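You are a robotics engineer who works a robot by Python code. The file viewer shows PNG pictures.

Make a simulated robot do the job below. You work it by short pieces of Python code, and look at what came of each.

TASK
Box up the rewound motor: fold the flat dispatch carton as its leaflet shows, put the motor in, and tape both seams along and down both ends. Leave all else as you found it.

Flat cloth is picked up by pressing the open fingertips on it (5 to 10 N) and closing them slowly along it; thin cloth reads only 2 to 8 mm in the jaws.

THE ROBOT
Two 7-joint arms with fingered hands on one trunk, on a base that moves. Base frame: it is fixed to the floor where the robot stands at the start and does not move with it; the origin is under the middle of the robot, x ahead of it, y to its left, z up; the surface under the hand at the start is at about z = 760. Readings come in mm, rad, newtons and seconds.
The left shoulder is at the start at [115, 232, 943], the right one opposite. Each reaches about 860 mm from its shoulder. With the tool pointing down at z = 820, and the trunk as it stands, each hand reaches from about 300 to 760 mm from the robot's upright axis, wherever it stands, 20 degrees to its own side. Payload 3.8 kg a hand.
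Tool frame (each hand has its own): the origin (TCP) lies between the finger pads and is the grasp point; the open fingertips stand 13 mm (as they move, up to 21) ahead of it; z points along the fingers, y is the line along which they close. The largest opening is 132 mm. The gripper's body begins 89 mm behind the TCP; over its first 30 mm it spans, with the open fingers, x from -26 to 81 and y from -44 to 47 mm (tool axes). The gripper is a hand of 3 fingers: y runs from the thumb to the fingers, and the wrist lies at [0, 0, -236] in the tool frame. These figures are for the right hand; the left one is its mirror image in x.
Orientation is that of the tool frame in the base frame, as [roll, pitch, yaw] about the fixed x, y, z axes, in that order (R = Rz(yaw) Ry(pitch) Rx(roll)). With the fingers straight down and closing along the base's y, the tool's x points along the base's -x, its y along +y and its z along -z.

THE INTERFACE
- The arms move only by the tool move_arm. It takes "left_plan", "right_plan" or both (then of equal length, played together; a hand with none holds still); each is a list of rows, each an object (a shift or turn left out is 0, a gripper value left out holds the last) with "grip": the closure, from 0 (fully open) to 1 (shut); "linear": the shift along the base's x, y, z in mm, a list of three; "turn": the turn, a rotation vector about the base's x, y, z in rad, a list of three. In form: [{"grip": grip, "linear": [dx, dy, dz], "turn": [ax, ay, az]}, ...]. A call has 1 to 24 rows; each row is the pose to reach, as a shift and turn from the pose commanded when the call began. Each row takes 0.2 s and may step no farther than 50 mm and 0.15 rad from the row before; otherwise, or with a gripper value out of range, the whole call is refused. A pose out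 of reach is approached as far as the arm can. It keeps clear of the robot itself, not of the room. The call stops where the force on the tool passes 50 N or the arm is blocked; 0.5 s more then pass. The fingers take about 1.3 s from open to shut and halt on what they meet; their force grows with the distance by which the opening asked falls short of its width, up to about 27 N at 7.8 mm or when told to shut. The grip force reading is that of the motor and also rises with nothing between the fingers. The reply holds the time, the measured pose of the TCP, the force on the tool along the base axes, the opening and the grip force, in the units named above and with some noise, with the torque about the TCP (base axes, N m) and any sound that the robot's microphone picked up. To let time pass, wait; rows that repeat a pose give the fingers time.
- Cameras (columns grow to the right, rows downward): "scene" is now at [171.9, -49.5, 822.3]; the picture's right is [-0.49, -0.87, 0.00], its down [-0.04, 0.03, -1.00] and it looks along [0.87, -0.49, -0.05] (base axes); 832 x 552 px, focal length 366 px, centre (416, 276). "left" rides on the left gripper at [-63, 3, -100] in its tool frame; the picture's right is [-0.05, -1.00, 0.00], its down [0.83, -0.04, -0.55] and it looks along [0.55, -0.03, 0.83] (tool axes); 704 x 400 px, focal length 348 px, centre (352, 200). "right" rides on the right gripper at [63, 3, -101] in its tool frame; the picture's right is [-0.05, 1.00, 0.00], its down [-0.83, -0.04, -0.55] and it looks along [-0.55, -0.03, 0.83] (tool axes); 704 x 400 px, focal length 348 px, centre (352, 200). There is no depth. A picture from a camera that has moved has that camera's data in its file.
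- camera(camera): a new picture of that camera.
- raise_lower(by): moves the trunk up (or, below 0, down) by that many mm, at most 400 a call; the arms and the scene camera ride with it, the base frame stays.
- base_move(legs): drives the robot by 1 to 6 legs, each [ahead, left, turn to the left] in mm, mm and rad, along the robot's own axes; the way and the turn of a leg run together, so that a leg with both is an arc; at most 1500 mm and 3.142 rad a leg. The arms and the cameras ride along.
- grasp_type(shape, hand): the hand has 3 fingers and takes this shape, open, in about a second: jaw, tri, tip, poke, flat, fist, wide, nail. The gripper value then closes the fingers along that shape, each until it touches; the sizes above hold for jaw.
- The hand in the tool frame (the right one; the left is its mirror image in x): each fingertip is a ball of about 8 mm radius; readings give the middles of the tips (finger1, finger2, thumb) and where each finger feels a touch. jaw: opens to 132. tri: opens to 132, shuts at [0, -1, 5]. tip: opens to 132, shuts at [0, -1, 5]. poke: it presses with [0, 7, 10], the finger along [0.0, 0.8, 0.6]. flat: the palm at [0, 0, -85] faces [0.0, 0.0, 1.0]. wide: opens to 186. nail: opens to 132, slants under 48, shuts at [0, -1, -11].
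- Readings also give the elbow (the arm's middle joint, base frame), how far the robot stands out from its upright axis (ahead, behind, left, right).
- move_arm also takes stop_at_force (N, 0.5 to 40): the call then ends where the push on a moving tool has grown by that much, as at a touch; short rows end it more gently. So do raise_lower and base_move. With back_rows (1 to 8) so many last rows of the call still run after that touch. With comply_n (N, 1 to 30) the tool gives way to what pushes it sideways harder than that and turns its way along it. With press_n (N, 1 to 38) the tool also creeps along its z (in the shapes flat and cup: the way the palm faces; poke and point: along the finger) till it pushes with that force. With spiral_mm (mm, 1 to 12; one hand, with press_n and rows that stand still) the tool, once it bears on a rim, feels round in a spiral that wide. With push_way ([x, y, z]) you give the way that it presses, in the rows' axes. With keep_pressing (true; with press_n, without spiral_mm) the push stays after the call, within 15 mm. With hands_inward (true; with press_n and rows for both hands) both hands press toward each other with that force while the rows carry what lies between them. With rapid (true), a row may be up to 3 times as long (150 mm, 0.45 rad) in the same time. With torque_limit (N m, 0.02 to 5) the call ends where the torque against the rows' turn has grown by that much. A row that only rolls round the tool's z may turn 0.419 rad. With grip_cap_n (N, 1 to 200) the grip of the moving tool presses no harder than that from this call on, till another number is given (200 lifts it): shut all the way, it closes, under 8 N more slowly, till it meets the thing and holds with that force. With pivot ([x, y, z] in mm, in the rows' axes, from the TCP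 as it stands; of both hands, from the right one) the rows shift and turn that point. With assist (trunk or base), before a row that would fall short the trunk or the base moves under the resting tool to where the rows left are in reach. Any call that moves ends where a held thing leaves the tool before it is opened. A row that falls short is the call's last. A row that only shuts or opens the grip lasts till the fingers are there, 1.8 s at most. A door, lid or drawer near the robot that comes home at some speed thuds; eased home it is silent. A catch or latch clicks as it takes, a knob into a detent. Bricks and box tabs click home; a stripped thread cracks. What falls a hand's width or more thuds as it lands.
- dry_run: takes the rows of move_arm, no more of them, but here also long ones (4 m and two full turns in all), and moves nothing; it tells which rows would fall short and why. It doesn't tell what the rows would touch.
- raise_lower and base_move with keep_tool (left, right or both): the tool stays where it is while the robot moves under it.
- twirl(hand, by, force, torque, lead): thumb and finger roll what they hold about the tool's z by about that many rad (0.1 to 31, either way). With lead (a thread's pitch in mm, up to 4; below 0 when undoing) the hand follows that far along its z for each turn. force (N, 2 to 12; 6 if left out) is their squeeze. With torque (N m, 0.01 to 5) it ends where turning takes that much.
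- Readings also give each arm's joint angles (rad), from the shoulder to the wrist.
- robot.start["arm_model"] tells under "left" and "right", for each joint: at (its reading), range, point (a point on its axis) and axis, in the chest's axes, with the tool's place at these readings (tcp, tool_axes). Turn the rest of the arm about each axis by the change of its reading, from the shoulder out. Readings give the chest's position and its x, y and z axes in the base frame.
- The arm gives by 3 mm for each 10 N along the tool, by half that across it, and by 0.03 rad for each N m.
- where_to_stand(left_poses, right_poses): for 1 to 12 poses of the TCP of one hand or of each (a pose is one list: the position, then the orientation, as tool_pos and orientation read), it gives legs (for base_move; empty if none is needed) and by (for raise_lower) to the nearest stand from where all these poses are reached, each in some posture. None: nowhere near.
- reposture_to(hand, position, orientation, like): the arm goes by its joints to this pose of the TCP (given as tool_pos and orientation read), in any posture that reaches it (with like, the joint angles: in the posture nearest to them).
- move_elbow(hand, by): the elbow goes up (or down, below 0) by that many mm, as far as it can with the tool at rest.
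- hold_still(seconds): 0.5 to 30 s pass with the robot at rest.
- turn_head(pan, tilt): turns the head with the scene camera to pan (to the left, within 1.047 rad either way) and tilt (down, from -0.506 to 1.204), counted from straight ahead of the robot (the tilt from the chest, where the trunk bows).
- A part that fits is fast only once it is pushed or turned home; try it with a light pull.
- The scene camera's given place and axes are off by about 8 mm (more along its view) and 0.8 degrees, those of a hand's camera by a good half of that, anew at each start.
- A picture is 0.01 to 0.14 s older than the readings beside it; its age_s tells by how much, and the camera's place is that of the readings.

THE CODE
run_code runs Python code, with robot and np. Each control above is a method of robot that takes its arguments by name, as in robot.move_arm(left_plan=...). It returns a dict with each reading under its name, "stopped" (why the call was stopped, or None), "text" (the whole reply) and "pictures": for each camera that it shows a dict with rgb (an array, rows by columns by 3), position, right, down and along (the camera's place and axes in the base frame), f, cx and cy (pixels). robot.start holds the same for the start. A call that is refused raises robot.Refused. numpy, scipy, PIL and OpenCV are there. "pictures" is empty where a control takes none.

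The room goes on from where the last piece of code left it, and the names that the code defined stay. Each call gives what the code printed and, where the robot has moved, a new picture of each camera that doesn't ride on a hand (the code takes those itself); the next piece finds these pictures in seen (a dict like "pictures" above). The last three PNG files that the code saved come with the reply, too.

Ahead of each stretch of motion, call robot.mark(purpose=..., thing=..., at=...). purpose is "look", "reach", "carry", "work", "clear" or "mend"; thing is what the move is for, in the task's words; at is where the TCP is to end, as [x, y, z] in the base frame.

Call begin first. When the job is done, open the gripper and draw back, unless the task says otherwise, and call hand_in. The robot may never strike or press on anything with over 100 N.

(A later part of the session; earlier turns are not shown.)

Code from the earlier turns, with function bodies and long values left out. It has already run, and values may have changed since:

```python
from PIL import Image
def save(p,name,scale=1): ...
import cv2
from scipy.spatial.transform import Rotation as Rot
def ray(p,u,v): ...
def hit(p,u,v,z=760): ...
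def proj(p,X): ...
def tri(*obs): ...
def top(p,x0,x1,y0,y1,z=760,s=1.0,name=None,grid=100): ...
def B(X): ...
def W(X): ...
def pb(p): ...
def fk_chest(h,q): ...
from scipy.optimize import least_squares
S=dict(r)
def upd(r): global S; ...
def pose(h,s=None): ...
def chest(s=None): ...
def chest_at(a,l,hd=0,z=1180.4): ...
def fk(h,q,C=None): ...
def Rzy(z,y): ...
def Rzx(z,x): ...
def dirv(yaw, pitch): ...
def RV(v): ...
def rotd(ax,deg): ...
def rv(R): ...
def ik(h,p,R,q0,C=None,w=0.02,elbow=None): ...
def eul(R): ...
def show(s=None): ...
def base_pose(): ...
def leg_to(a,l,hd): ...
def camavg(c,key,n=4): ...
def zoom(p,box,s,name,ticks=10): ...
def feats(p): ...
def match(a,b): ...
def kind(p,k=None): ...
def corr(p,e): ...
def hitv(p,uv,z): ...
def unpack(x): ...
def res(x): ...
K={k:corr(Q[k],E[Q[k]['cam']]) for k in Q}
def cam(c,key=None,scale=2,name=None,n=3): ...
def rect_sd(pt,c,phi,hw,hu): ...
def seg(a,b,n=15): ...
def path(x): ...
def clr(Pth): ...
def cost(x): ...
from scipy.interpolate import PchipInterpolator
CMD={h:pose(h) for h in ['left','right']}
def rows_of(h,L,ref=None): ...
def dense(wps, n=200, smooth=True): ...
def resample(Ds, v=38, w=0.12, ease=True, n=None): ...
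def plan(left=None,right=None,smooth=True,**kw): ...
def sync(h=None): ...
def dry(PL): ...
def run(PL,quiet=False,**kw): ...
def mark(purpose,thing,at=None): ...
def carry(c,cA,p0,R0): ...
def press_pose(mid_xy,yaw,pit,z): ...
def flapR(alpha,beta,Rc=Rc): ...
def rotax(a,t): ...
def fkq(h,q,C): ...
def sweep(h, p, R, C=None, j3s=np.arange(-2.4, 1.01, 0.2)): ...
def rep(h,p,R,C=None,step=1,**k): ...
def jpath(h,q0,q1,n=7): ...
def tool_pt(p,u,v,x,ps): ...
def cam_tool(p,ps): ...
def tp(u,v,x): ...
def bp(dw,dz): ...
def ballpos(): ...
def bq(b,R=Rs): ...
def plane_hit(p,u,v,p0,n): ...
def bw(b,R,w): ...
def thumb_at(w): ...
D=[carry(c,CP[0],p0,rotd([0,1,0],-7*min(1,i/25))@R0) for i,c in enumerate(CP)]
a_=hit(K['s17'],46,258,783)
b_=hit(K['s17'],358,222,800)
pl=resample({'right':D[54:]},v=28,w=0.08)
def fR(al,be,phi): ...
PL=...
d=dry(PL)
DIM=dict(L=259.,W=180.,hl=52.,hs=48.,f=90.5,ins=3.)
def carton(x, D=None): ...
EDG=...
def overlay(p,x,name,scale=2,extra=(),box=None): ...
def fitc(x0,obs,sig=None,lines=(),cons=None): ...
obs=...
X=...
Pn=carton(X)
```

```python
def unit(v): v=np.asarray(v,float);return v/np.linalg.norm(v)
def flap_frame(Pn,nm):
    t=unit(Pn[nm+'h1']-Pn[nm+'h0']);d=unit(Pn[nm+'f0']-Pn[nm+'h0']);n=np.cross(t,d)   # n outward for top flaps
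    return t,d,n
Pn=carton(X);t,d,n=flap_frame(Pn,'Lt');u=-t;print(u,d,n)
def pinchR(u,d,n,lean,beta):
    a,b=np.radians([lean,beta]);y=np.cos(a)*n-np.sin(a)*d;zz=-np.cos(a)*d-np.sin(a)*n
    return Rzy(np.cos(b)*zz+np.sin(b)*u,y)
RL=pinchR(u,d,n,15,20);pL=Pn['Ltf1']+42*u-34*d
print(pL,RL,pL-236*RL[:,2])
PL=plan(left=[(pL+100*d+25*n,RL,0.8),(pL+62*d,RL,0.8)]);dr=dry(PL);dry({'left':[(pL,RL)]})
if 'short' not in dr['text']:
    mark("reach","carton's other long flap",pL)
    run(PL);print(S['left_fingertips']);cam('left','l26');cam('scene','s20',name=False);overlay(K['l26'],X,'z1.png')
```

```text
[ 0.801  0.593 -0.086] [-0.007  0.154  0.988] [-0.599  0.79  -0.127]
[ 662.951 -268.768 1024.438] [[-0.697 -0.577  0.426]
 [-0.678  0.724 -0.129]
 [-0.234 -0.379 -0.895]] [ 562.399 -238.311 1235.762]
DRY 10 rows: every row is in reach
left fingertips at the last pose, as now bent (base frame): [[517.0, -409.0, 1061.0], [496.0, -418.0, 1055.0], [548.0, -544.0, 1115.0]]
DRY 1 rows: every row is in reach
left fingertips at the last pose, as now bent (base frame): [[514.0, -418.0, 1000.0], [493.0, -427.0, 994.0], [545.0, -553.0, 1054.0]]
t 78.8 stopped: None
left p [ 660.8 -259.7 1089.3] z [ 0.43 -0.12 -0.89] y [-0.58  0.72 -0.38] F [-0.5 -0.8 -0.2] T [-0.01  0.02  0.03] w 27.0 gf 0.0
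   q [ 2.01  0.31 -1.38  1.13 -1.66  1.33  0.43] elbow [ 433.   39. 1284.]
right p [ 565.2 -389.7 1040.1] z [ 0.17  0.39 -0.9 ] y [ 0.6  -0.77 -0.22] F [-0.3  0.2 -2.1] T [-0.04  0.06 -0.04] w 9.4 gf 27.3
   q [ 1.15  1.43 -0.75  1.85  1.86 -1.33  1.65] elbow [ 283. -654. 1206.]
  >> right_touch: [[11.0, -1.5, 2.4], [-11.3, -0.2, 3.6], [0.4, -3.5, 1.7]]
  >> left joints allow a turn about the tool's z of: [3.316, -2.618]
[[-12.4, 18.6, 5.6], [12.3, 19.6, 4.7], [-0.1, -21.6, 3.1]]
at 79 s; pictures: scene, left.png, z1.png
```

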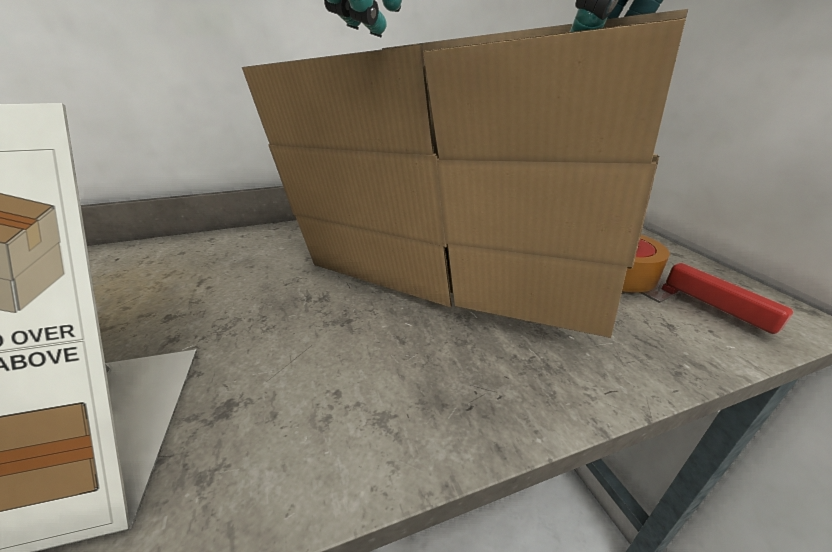

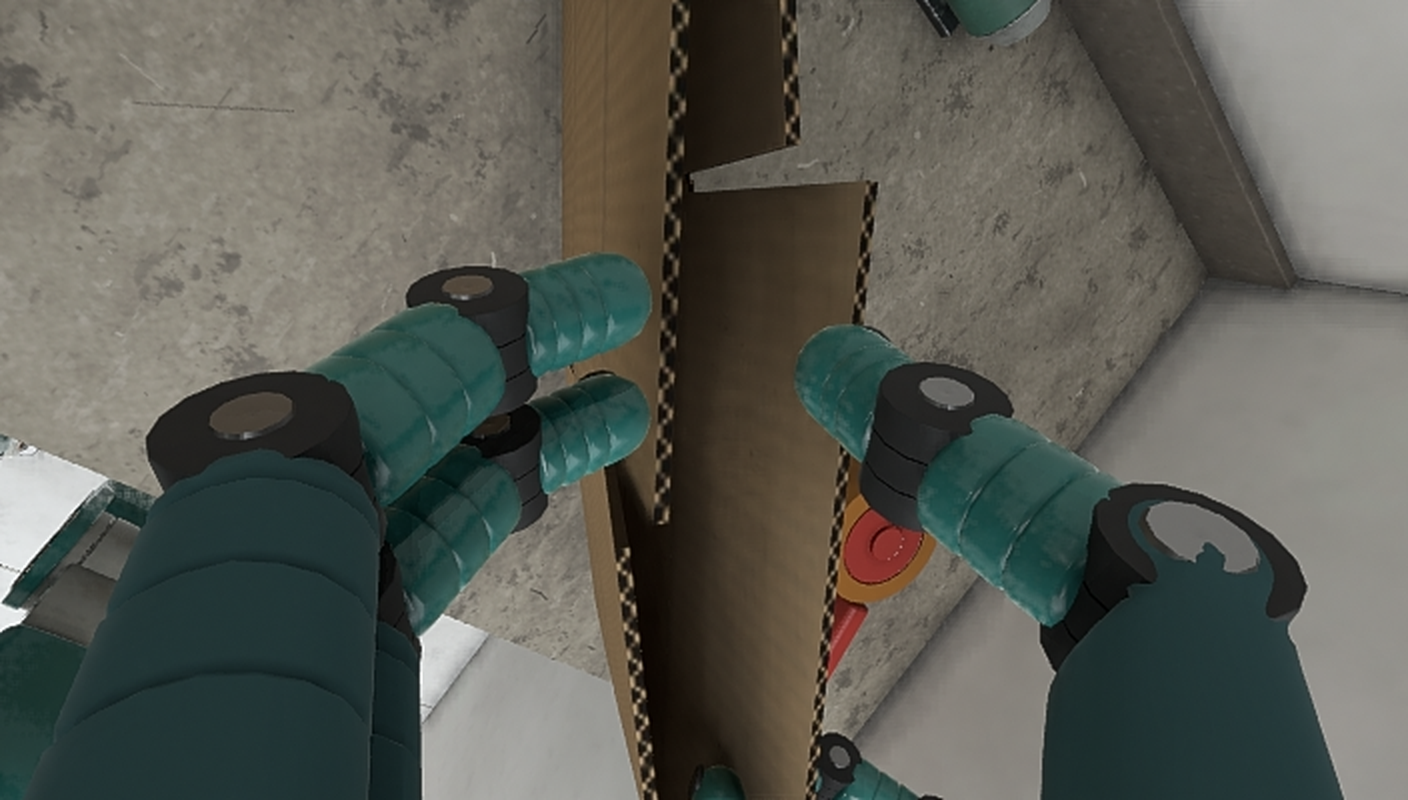

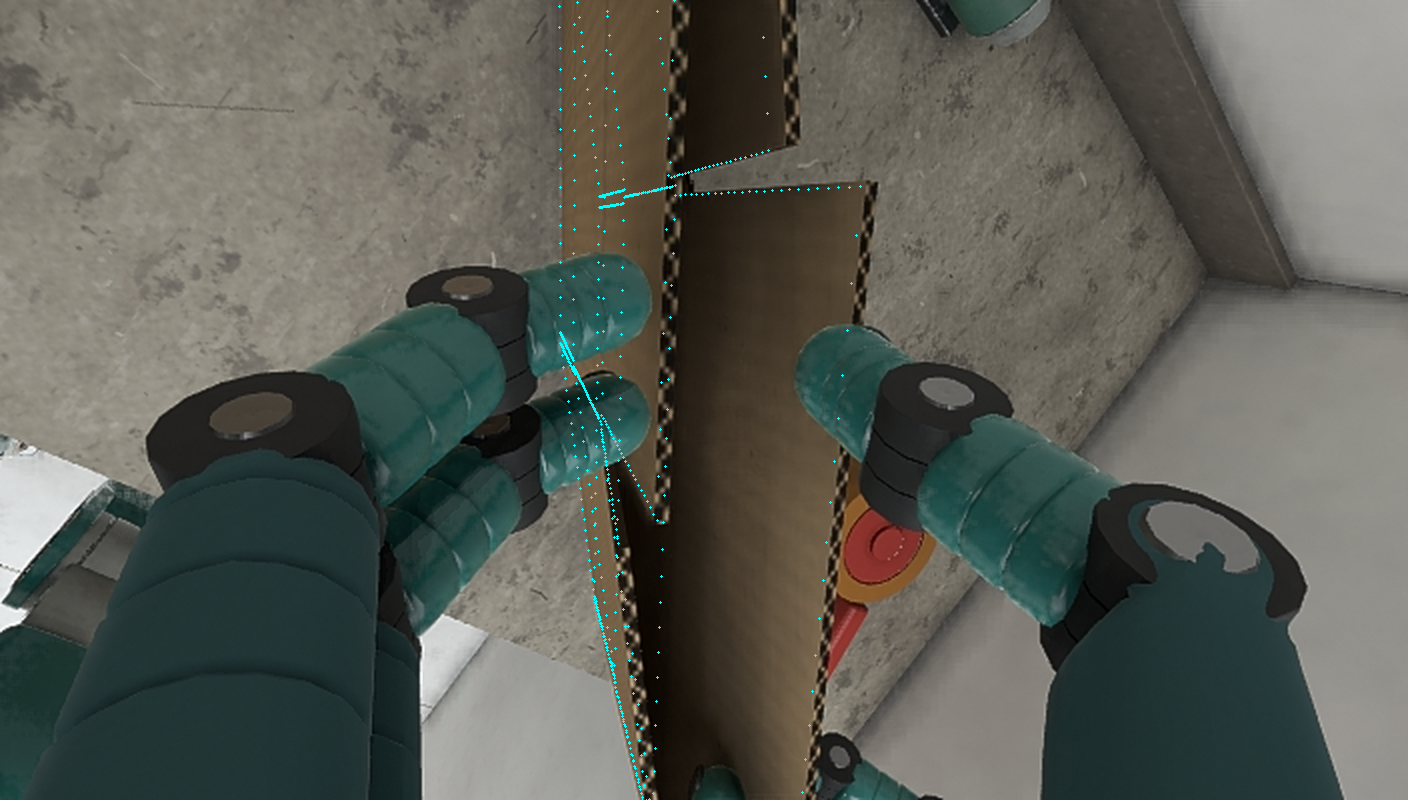

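```python
pL2=pL-1.5*n
L=plan(left=[(pL2,RL,0.8)],v=20)['left']+[(pL2,RL,1.0)]
run({'left':L});print(S['left_fingertips']);cam('left','l27');cam('scene','s21')
```

```text
t 81.9 stopped: None
left p [ 663.6 -271.1 1028.9] z [ 0.43 -0.12 -0.89] y [-0.58  0.72 -0.38] F [ 0.  -0.6 -0.3] T [0.03 0.03 0.01] w 1.8 gf 27.3
   q [ 1.94  0.26 -1.43  1.12 -1.73  1.25  0.48] elbow [ 438.   31. 1255.]
right p [ 565.4 -389.7 1039.9] z [ 0.17  0.39 -0.9 ] y [ 0.6  -0.77 -0.22] F [-0.2 -0.7 -0.8] T [-0.11  0.04 -0.02] w 9.4 gf 26.9
   q [ 1.15  1.43 -0.75  1.85  1.86 -1.34  1.65] elbow [ 285. -651. 1203.]
  >> left_touch: [[-10.9, 1.5, 5.8], [12.2, 3.4, 5.8], [-1.2, -3.1, 2.3]]
  >> right_touch: [[10.9, 0.2, 2.7], [-12.1, -0.3, 4.5], [-0.3, -3.7, 0.1]]
  >> left joints allow a turn about the tool's z of: [3.491, -2.618]
[[-12.6, 5.4, 3.5], [12.2, 8.4, 4.9], [0.2, -9.8, 3.6]]
at 82 s; pictures: scene, left.png, scene.png
```

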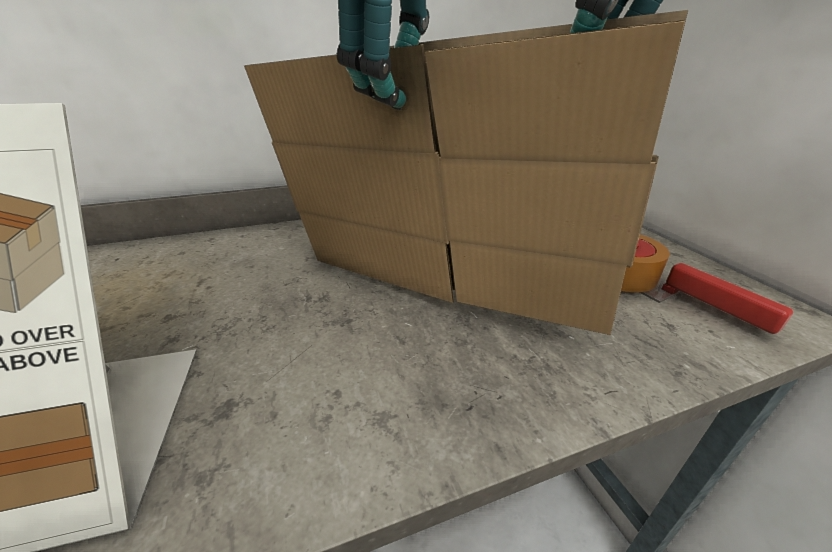

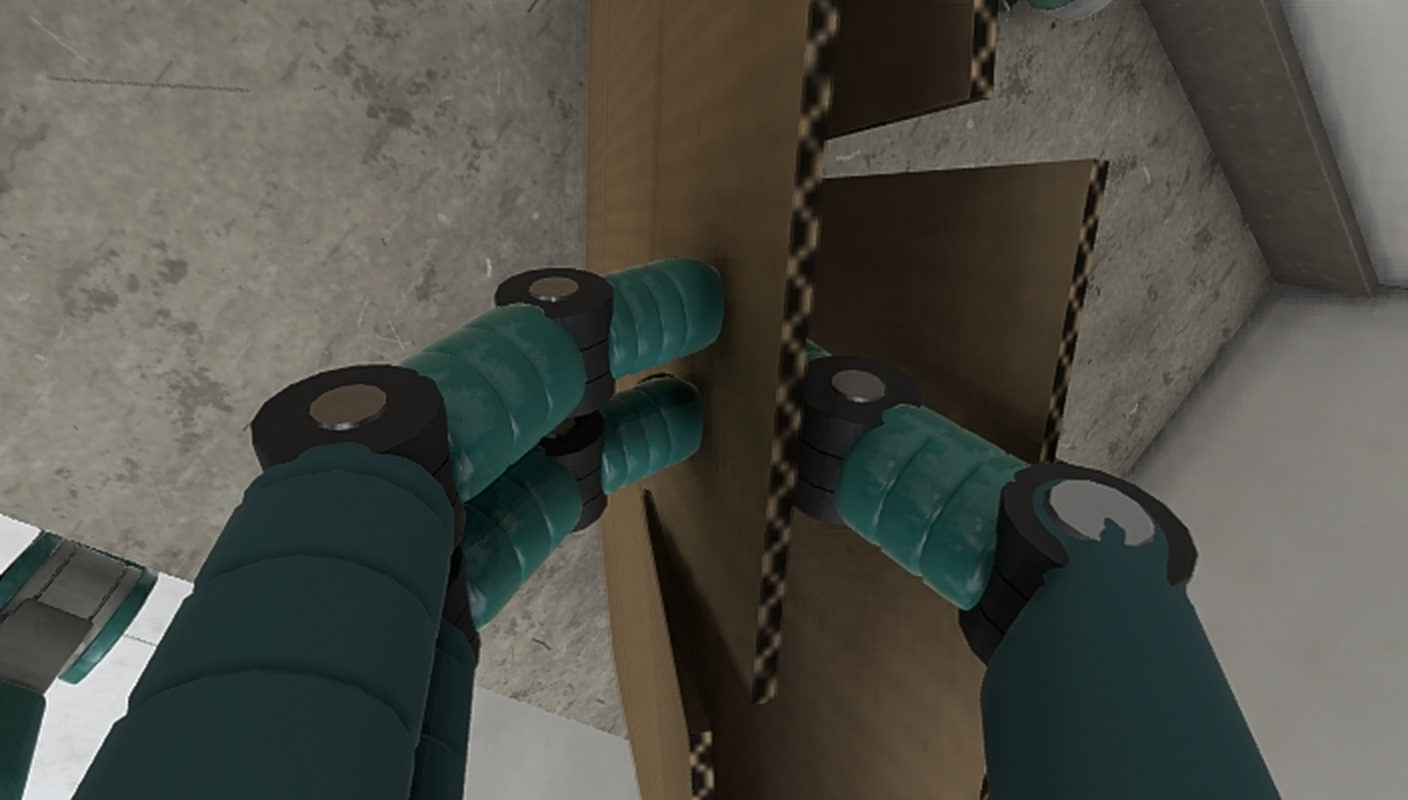

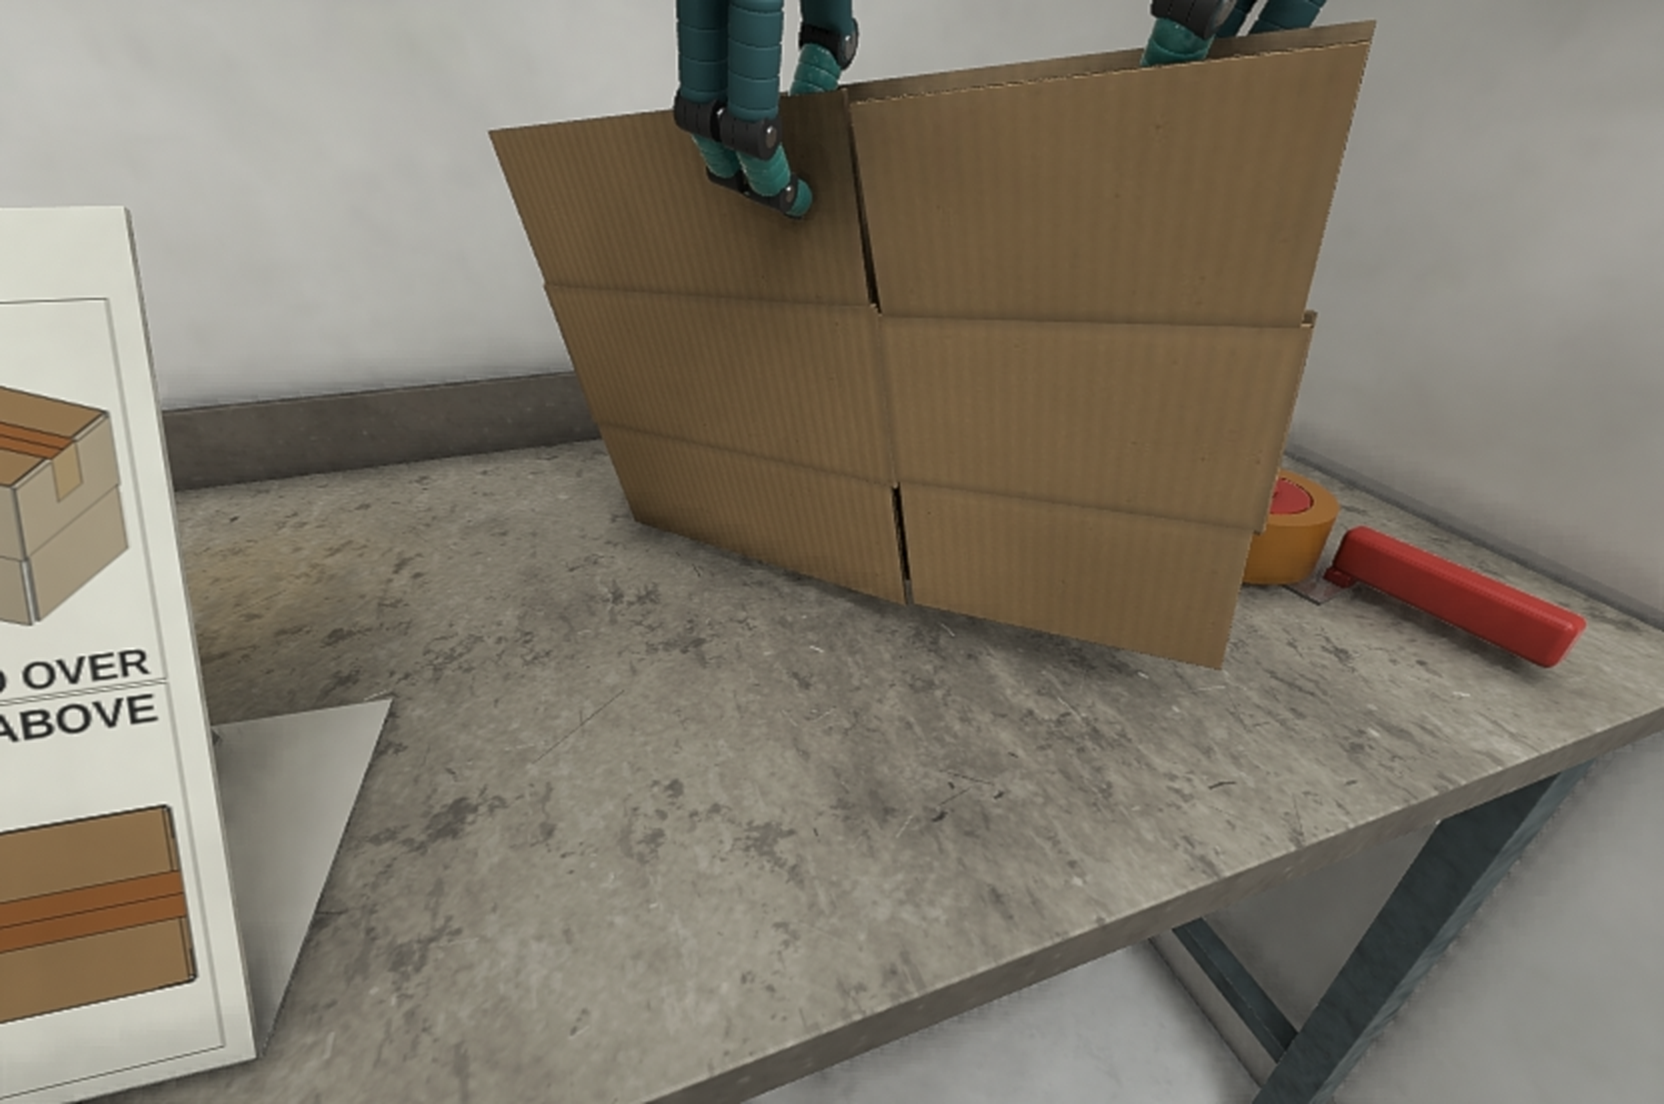

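```python
def FF(x,nm):
    Pn=carton(x);t,d,n=flap_frame(Pn,nm);return Pn[nm+'h0'],np.stack([t,d,n],1)
def attach(x,h,nm):
    o,R=FF(x,nm);p,Rh=CMD[h];return nm,R.T@(p-o),R.T@Rh
def hand_from(x,at):
    o,R=FF(x,at[0]);return o+R@at[1],R@at[2],None
X0=X.copy();X0[5]=-9;X0[0]+=1.5;X0[1]-=2.5;X0[9]=0
AT={'left':attach(X0,'left','Lt'),'right':attach(X0,'right','Rt')};print(AT['left'][1],AT['right'][1])
def states(*Xs,n=120):
    Xs=np.array(Xs);t=np.linspace(0,1,len(Xs));return PchipInterpolator(t,Xs)(np.linspace(0,1,n))
def both(XS,AT=None,**kw):
    AT=AT or globals()['AT'];return resample({h:[hand_from(x,AT[h]) for x in XS] for h in AT},**kw)
def mk(c,yaw,th,R=-16,L=-5): return np.array([*c,yaw,0,0,th,R,0,L,0,0,0,0,0.])
X1=mk([655,-305,918],30,28,-18,-5);X1[4]=1.5;X1[5]=-2
X2=mk([645,-305,915],20,55,-20,-8)
X3=mk([645,-305,913],5,90,-20,-8);X4=mk([650,-305,913],-5,115,-20,-8)
dry(both(states(X0,X1,X2,X3,X4)))
PL=both(states(X0,X1,X2),v=16,w=0.06)
mark("work","flat carton",PL['left'][-1][0])
r=run(PL)
cam('scene','s22');cam('left','l28');cam('right','r28')
```

```text
[210.719  57.18   -1.552] [69.326 53.802  3.344]
DRY 9 rows: every row is in reach
left fingertips at the last pose, as now bent (base frame): [[440.0, -383.0, 1025.0], [419.0, -375.0, 1015.0], [423.0, -391.0, 1027.0]]
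right fingertips at the last pose, as now bent (base frame): [[447.0, -610.0, 1018.0], [430.0, -597.0, 1007.0], [443.0, -591.0, 1021.0]]
t 84.3 stopped: None
left p [ 585.  -242.4 1029.8] z [ 0.45 -0.2  -0.87] y [-0.32  0.88 -0.36] F [ 1.1 -2.7  0.5] T [0.02 0.06 0.06] w 2.5 gf 27.0
   q [ 1.93  0.48 -1.45  1.66 -1.82  1.22  0.52] elbow [ 443.  101. 1272.]
right p [ 576.2 -430.5 1019.2] z [ 0.27  0.57 -0.78] y [ 0.34 -0.81 -0.47] F [-1.3  2.4 -0.4] T [-0.13  0.06  0.1 ] w 9.7 gf 27.2
   q [ 0.9   1.57 -0.71  1.79  2.1  -1.04  1.64] elbow [ 232. -676. 1206.]
  >> left_touch: [[-11.1, 2.5, 4.4], [12.2, 2.0, 5.4], [0.7, -3.4, 2.2]]
  >> right_touch: [[11.0, -2.7, 2.3], [-12.5, 1.4, 4.1], [1.3, -5.0, 0.6]]
  >> left joints allow a turn about the tool's z of: [3.491, -3.142]
  >> right joints allow a turn about the tool's z of: [1.396, -4.712]
at 84 s; pictures: scene, scene.png, left.png, right.png
```

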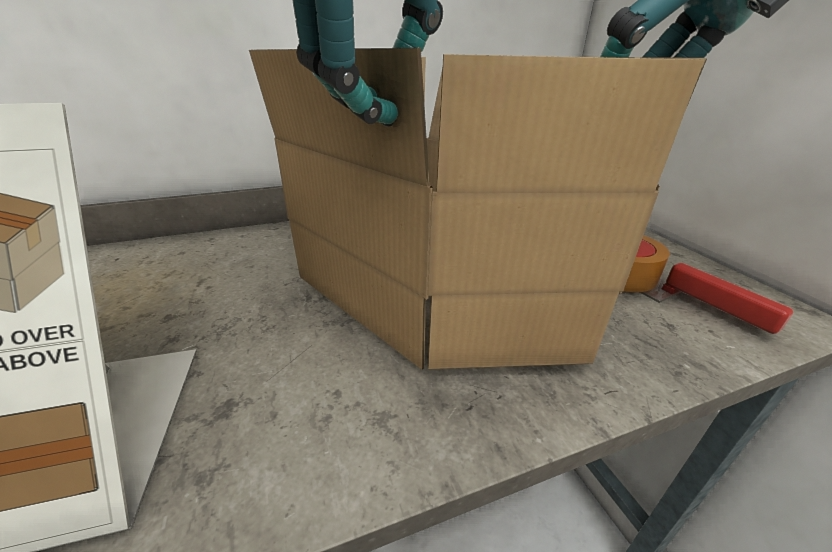

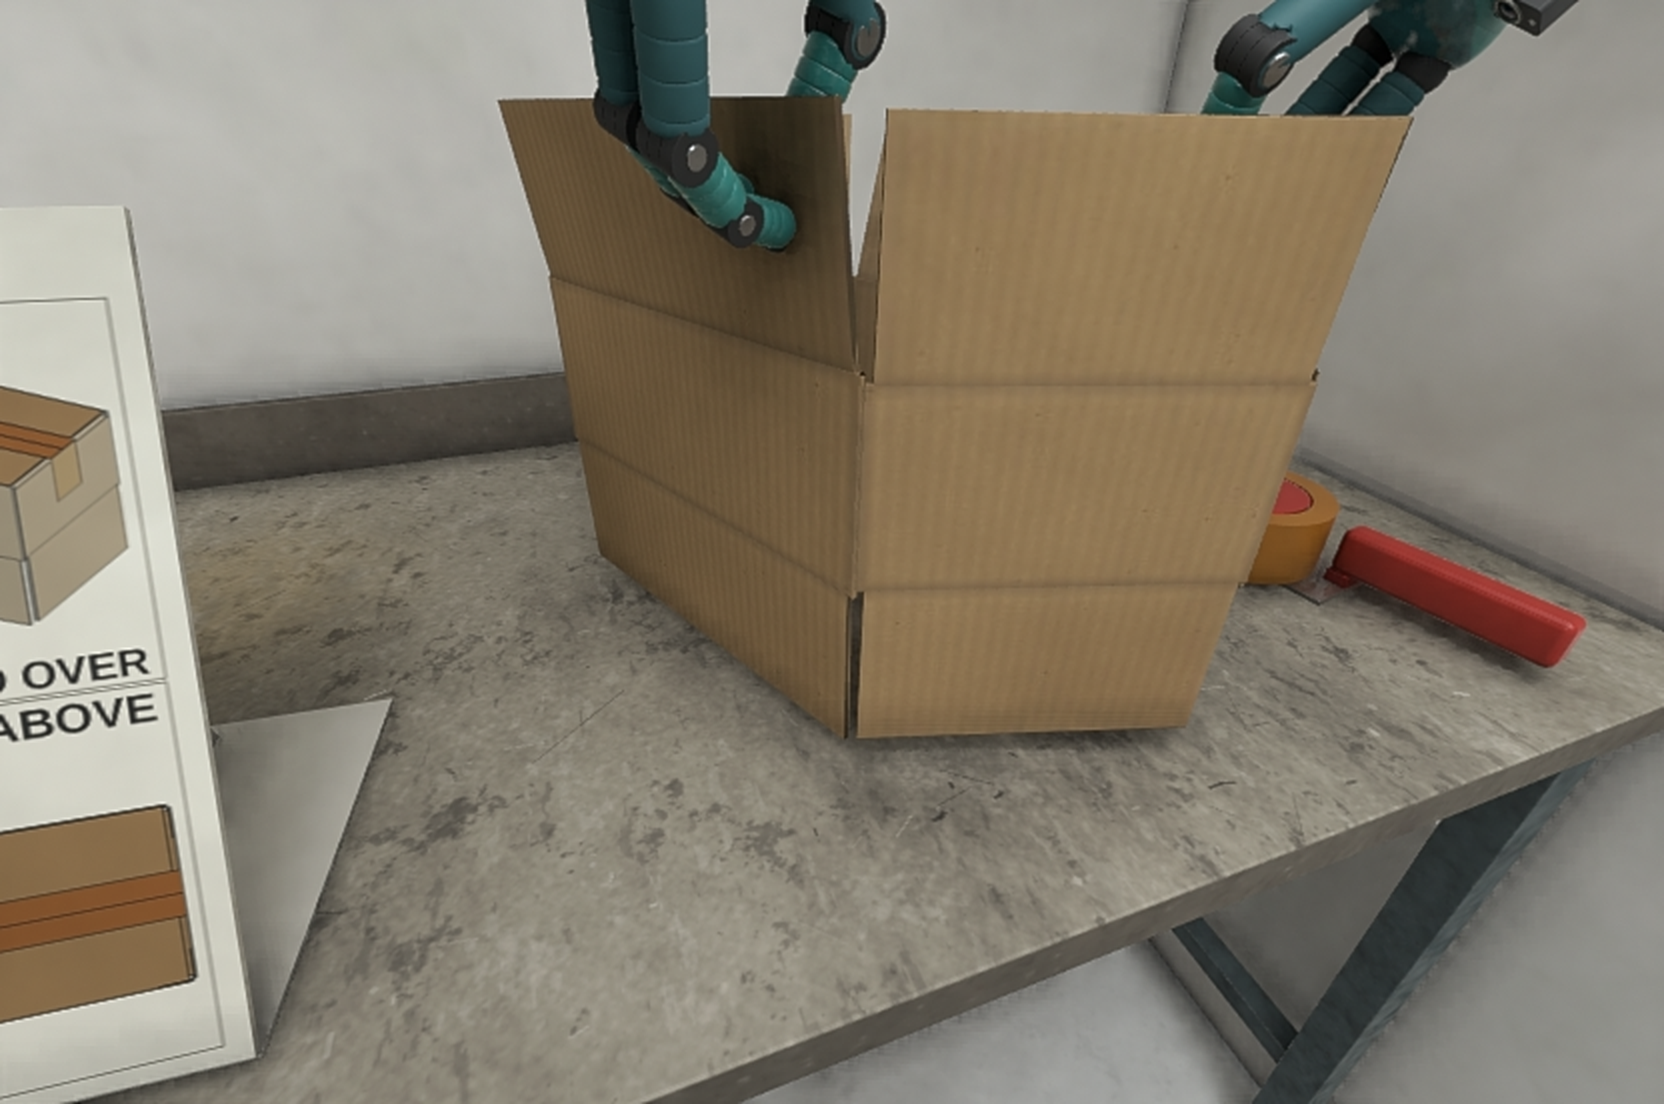

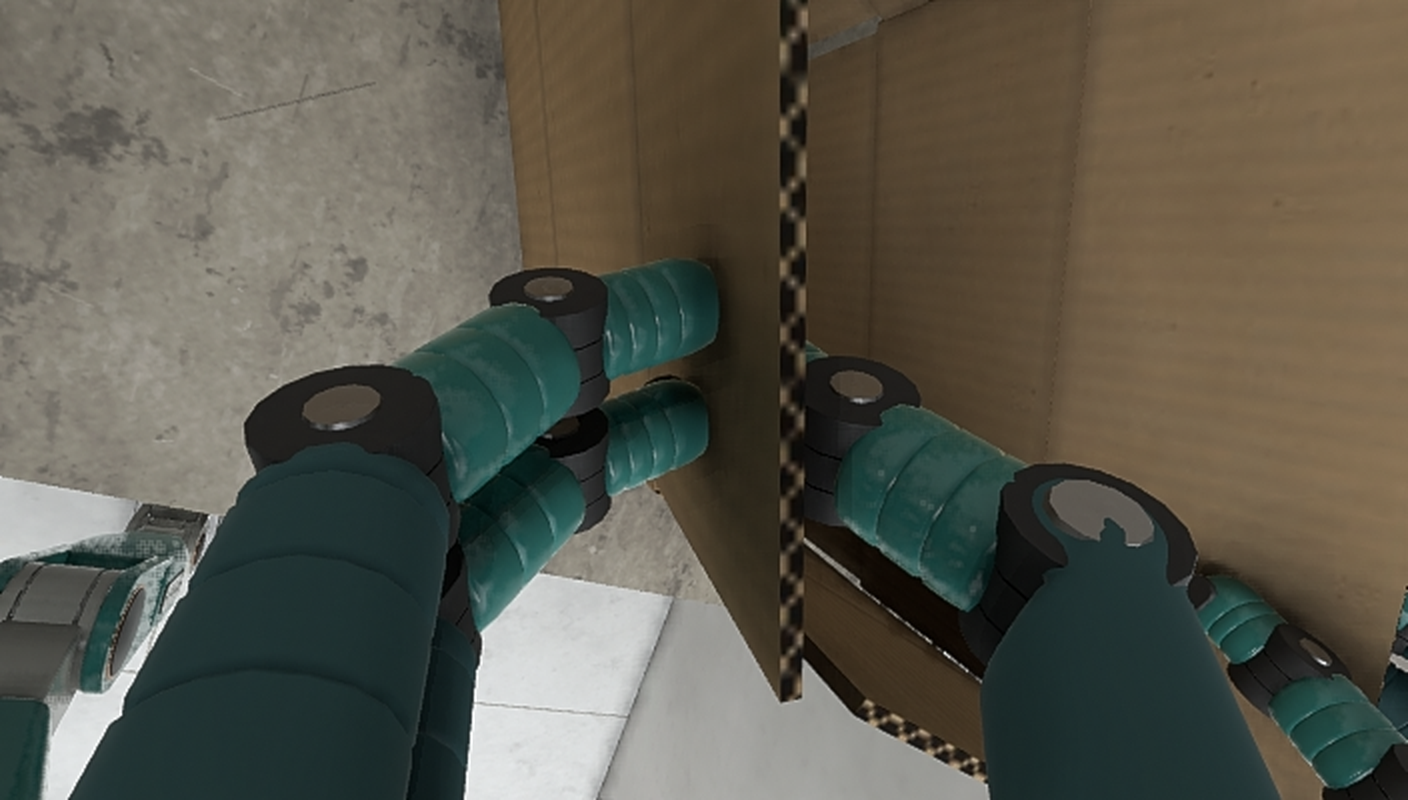

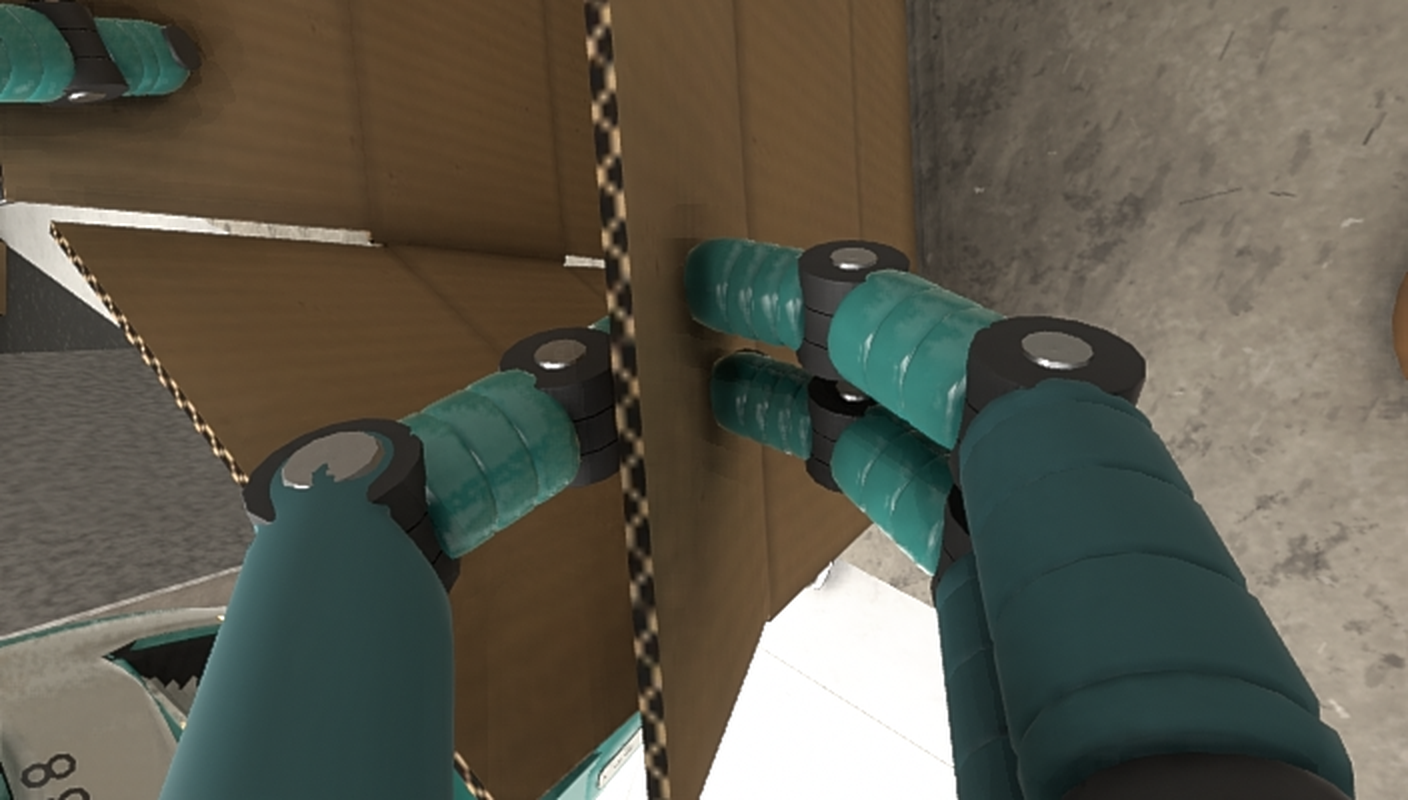

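```python
obs=[('s22','Ltf0',249.5,50),('s22','Ltf1',419,48.5),('s22','Ltw0',274.5,138),('s22','Ltw1',431,187),('s22','Lbw0',289,220),('s22','Lbw1',427,298),('s22','Lbf0',300,277),('s22','Lbf1',422.5,368),
('s22','Ntw1',658,191),('s22','Nbw1',622,291),('s22','Nbf0',429,368.5),('s22','Nbf1',593.5,362.5),('s22','Ntf0',443.5,54.5),('s22','Ntf1',705.5,58.5),('r28','Ntf0',27,112),('l28','Ltf1',396,350)]
Xf=fitc(X2,obs,lines=[('r28','Rtf0','Rtf1',299,5),('r28','Rtf0','Rtf1',328,395)])
X3=mk([645,-300,913],3,92,-19,-7);X4=mk([650,-300,913],-8,118,-19,-7)
PL=both(states(X2,X3,X4),v=16,w=0.06)
mark("work","flat carton",PL['left'][-1][0])
r=run(PL)
cam('scene','s23');cam('left','l29');cam('right','r29')
```

```text
fit [ 640.7 -301.4  915.4   24.8    0.4    0.8   48.8  -17.1    0.    -7.9   -2.3    0.    -0.     0.     0.3] res [-0.  -1.   0.8 -1.2  0.8 -0.5  1.1 -0.7  0.5 -0.9  1.   1.   0.7  0.8  0.9  1.8 -0.  -0.5 -0.4  0.8 -0.6 -0.4 -0.6  0.9 -1.4 -0.8 -0.4 -0.7  0.3  0.4 -0.6
 -1.   1.4 -1.5]
t 86.9 stopped: None
left p [ 534.4 -198.7 1026.8] z [ 0.3  -0.37 -0.88] y [ 0.13  0.93 -0.35] F [ 1.6 -0.8 -0.6] T [ 0.14 -0.02  0.12] w 2.6 gf 27.0
   q [ 1.85  0.73 -1.41  1.93 -1.72  1.06  0.04] elbow [ 434.  187. 1268.]
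right p [ 621.9 -395.1 1018.4] z [ 0.5   0.36 -0.79] y [-0.09 -0.89 -0.46] F [-1.3 -0.4 -0.8] T [-0.18  0.09  0.11] w 9.4 gf 25.8
   q [ 1.07  1.49 -0.83  1.97  1.53 -0.92  2.56] elbow [ 265. -659. 1203.]
  >> left_touch: [[-11.8, 1.5, 4.6], [10.5, 2.6, 5.2], [-0.2, -2.5, 2.6]]
  >> right_touch: [[10.7, -2.2, 3.2], [-12.5, 1.7, 4.2], [1.1, -3.9, 1.4]]
  >> left joints allow a turn about the tool's z of: [2.967, -2.967]
  >> right joints allow a turn about the tool's z of: [0.349, -5.585]
at 87 s; pictures: scene, scene.png, left.png, right.png
```

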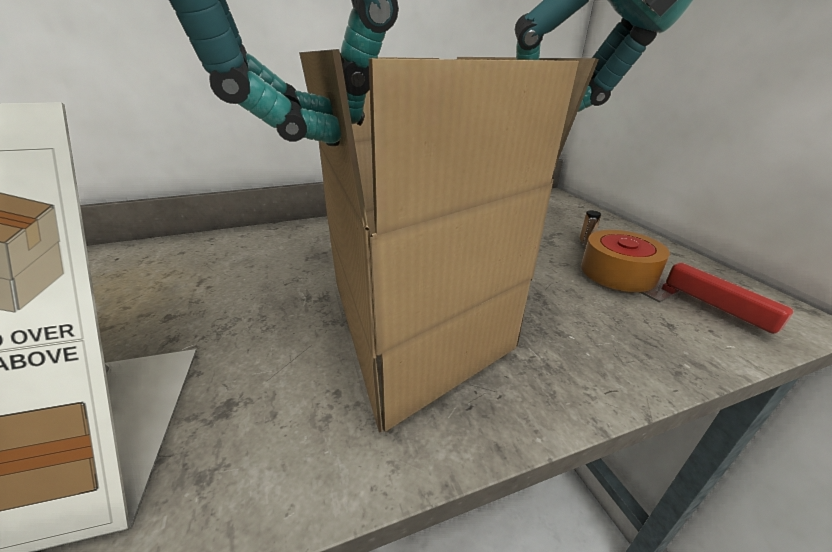

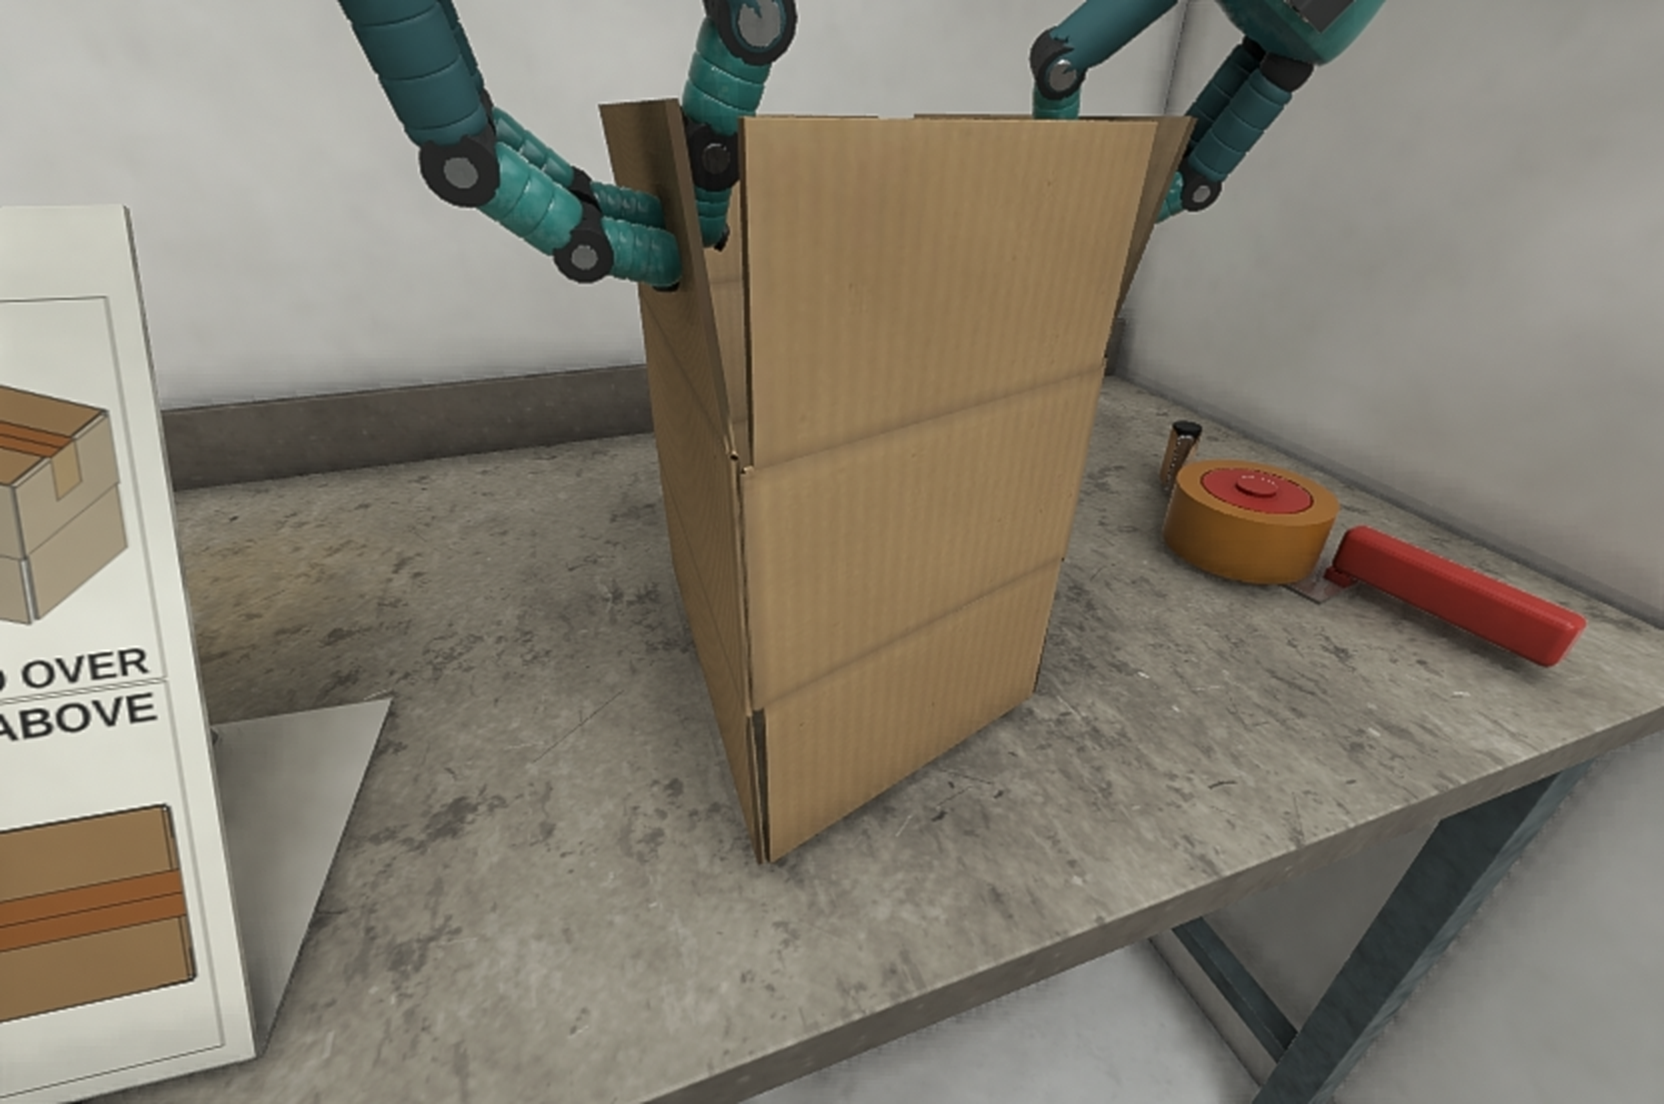

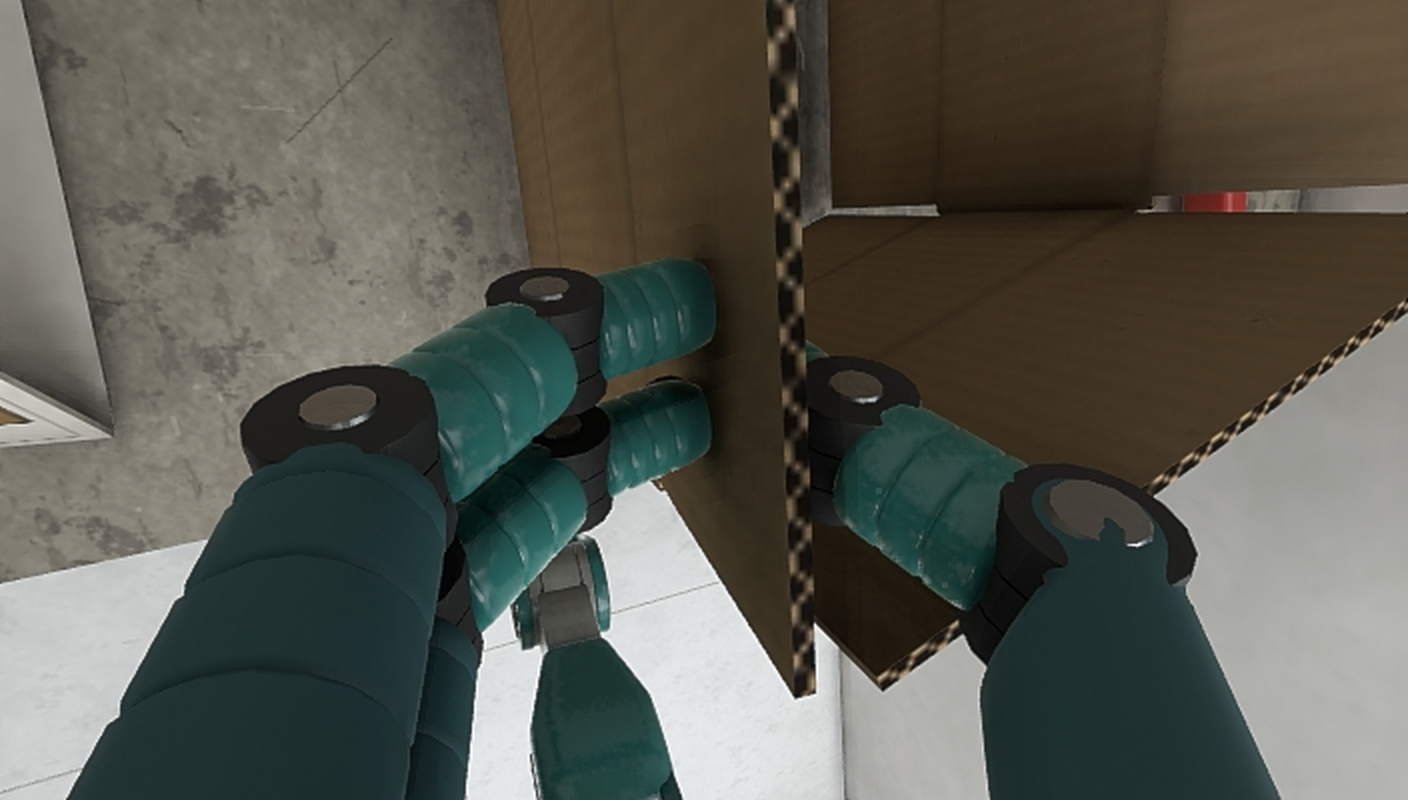

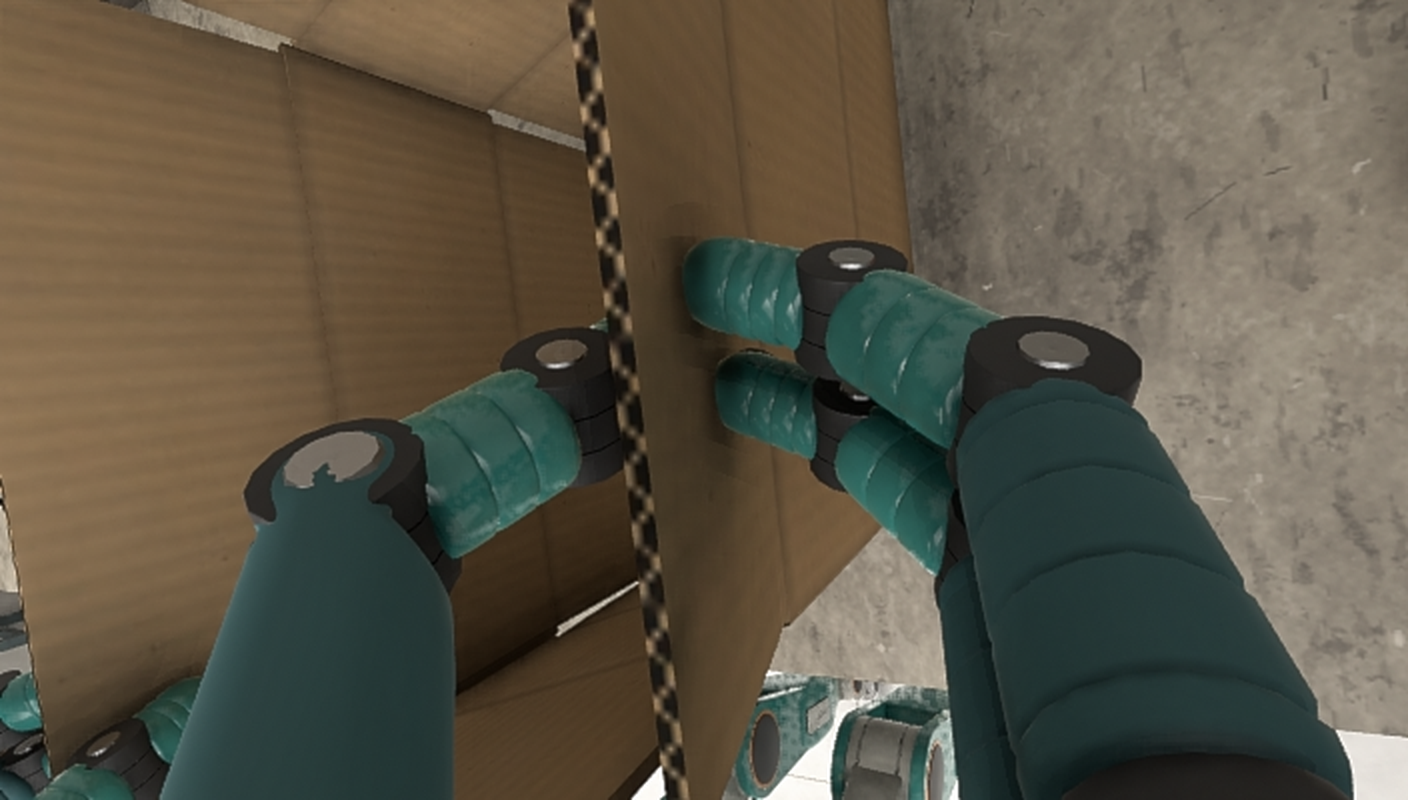

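```python
obs=[('s23','Ltf0',299.5,52.5),('s23','Ltf1',337,49.5),('s23','Ltw1',366,228),('s23','Lbw1',375,355),('s23','Lbf1',379.5,431),
('s23','Ntw1',552,184),('s23','Nbw1',531,279),('s23','Nbf0',385,430),('s23','Nbf1',516.5,346),('s23','Ntf0',372,59),('s23','Ntf1',577.5,60.5),('s23','Rtf0',596,58.5),('l29','Ntf0',441,343),('l29','Ltf1',402,348),
('r29','Ltw0',141,23),('r29','Lbw0',245,57),('l29','Rth0',576,98),('l29','Rbh0',468,103)]
Xf=fitc(X4,obs,lines=[('r29','Rtf0','Rtf1',292,5),('r29','Rtf0','Rtf1',338,395),('l29','Ltf0','Ltf1',392,5)])
X5=mk([600,-305,911],-11,92,-17,-6)
PL=both(states(X4,X5),v=14,w=0.06);dry(PL)
mark("carry","carton",PL['left'][-1][0])
for h in PL: PL[h]+= [PL[h][-1]]*2
r=run(PL)
cam('scene','s24');cam('left','l30',name=False);cam('right','r30',name=False)
```

```text
fit [ 648.7 -294.3  914.1   -0.6    0.3    0.7  109.3  -13.8   -0.    -6.5   -3.1   -0.    -0.    -0.1   -0.1] res [ 1.3 -3.2  0.6 -2.7  4.5 -0.3  2.2  3.5  0.6  2.2 -1.5 -2.  -0.6 -1.2 -0.9  1.4 -2.1  2.   0.7 -2.5  2.5 -1.1  1.7 -1.2 -2.7 -0.6  0.3 -2.  -0.8 -2.4  2.2
 -0.1 -2.7  0.5 -1.8 -0.9  1.4 -1.1 -1.7]
DRY 9 rows: every row is in reach
left fingertips at the last pose, as now bent (base frame): [[441.0, -372.0, 1023.0], [420.0, -363.0, 1015.0], [423.0, -379.0, 1025.0]]
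right fingertips at the last pose, as now bent (base frame): [[359.0, -571.0, 1018.0], [341.0, -560.0, 1006.0], [356.0, -554.0, 1020.0]]
t 89.4 stopped: None
left p [ 531.  -195.9 1025. ] z [ 0.28 -0.37 -0.89] y [ 0.18  0.93 -0.33] F [ 0.6 -1.8  0.1] T [0.1  0.03 0.03] w 2.5 gf 26.1
   q [ 1.85  0.74 -1.41  1.94 -1.7   1.06 -0.03] elbow [ 433.  185. 1269.]
right p [ 526.2 -401.7 1016.6] z [ 0.52  0.31 -0.8 ] y [-0.13 -0.89 -0.43] F [ 0.5  1.3 -1.1] T [-0.15  0.14  0.05] w 9.8 gf 26.2
   q [ 0.93  1.78 -0.78  2.33  1.44 -0.79  2.82] elbow [ 191. -678. 1253.]
  >> left_mean force: [-0.21, -0.82, -0.23]
  >> left_touch: [[-12.8, 1.6, 4.7], [10.8, 2.5, 5.6], [0.1, -3.3, 2.2]]
  >> right_mean force: [-0.18, 1.6, -0.39]
  >> right_touch: [[10.9, -2.0, 3.1], [-12.0, 2.2, 3.8], [0.7, -3.7, 0.0]]
  >> left joints allow a turn about the tool's z of: [2.967, -3.491]
  >> right joints allow a turn about the tool's z of: [0.175, -5.76]
at 89 s; pictures: scene, scene.png
```

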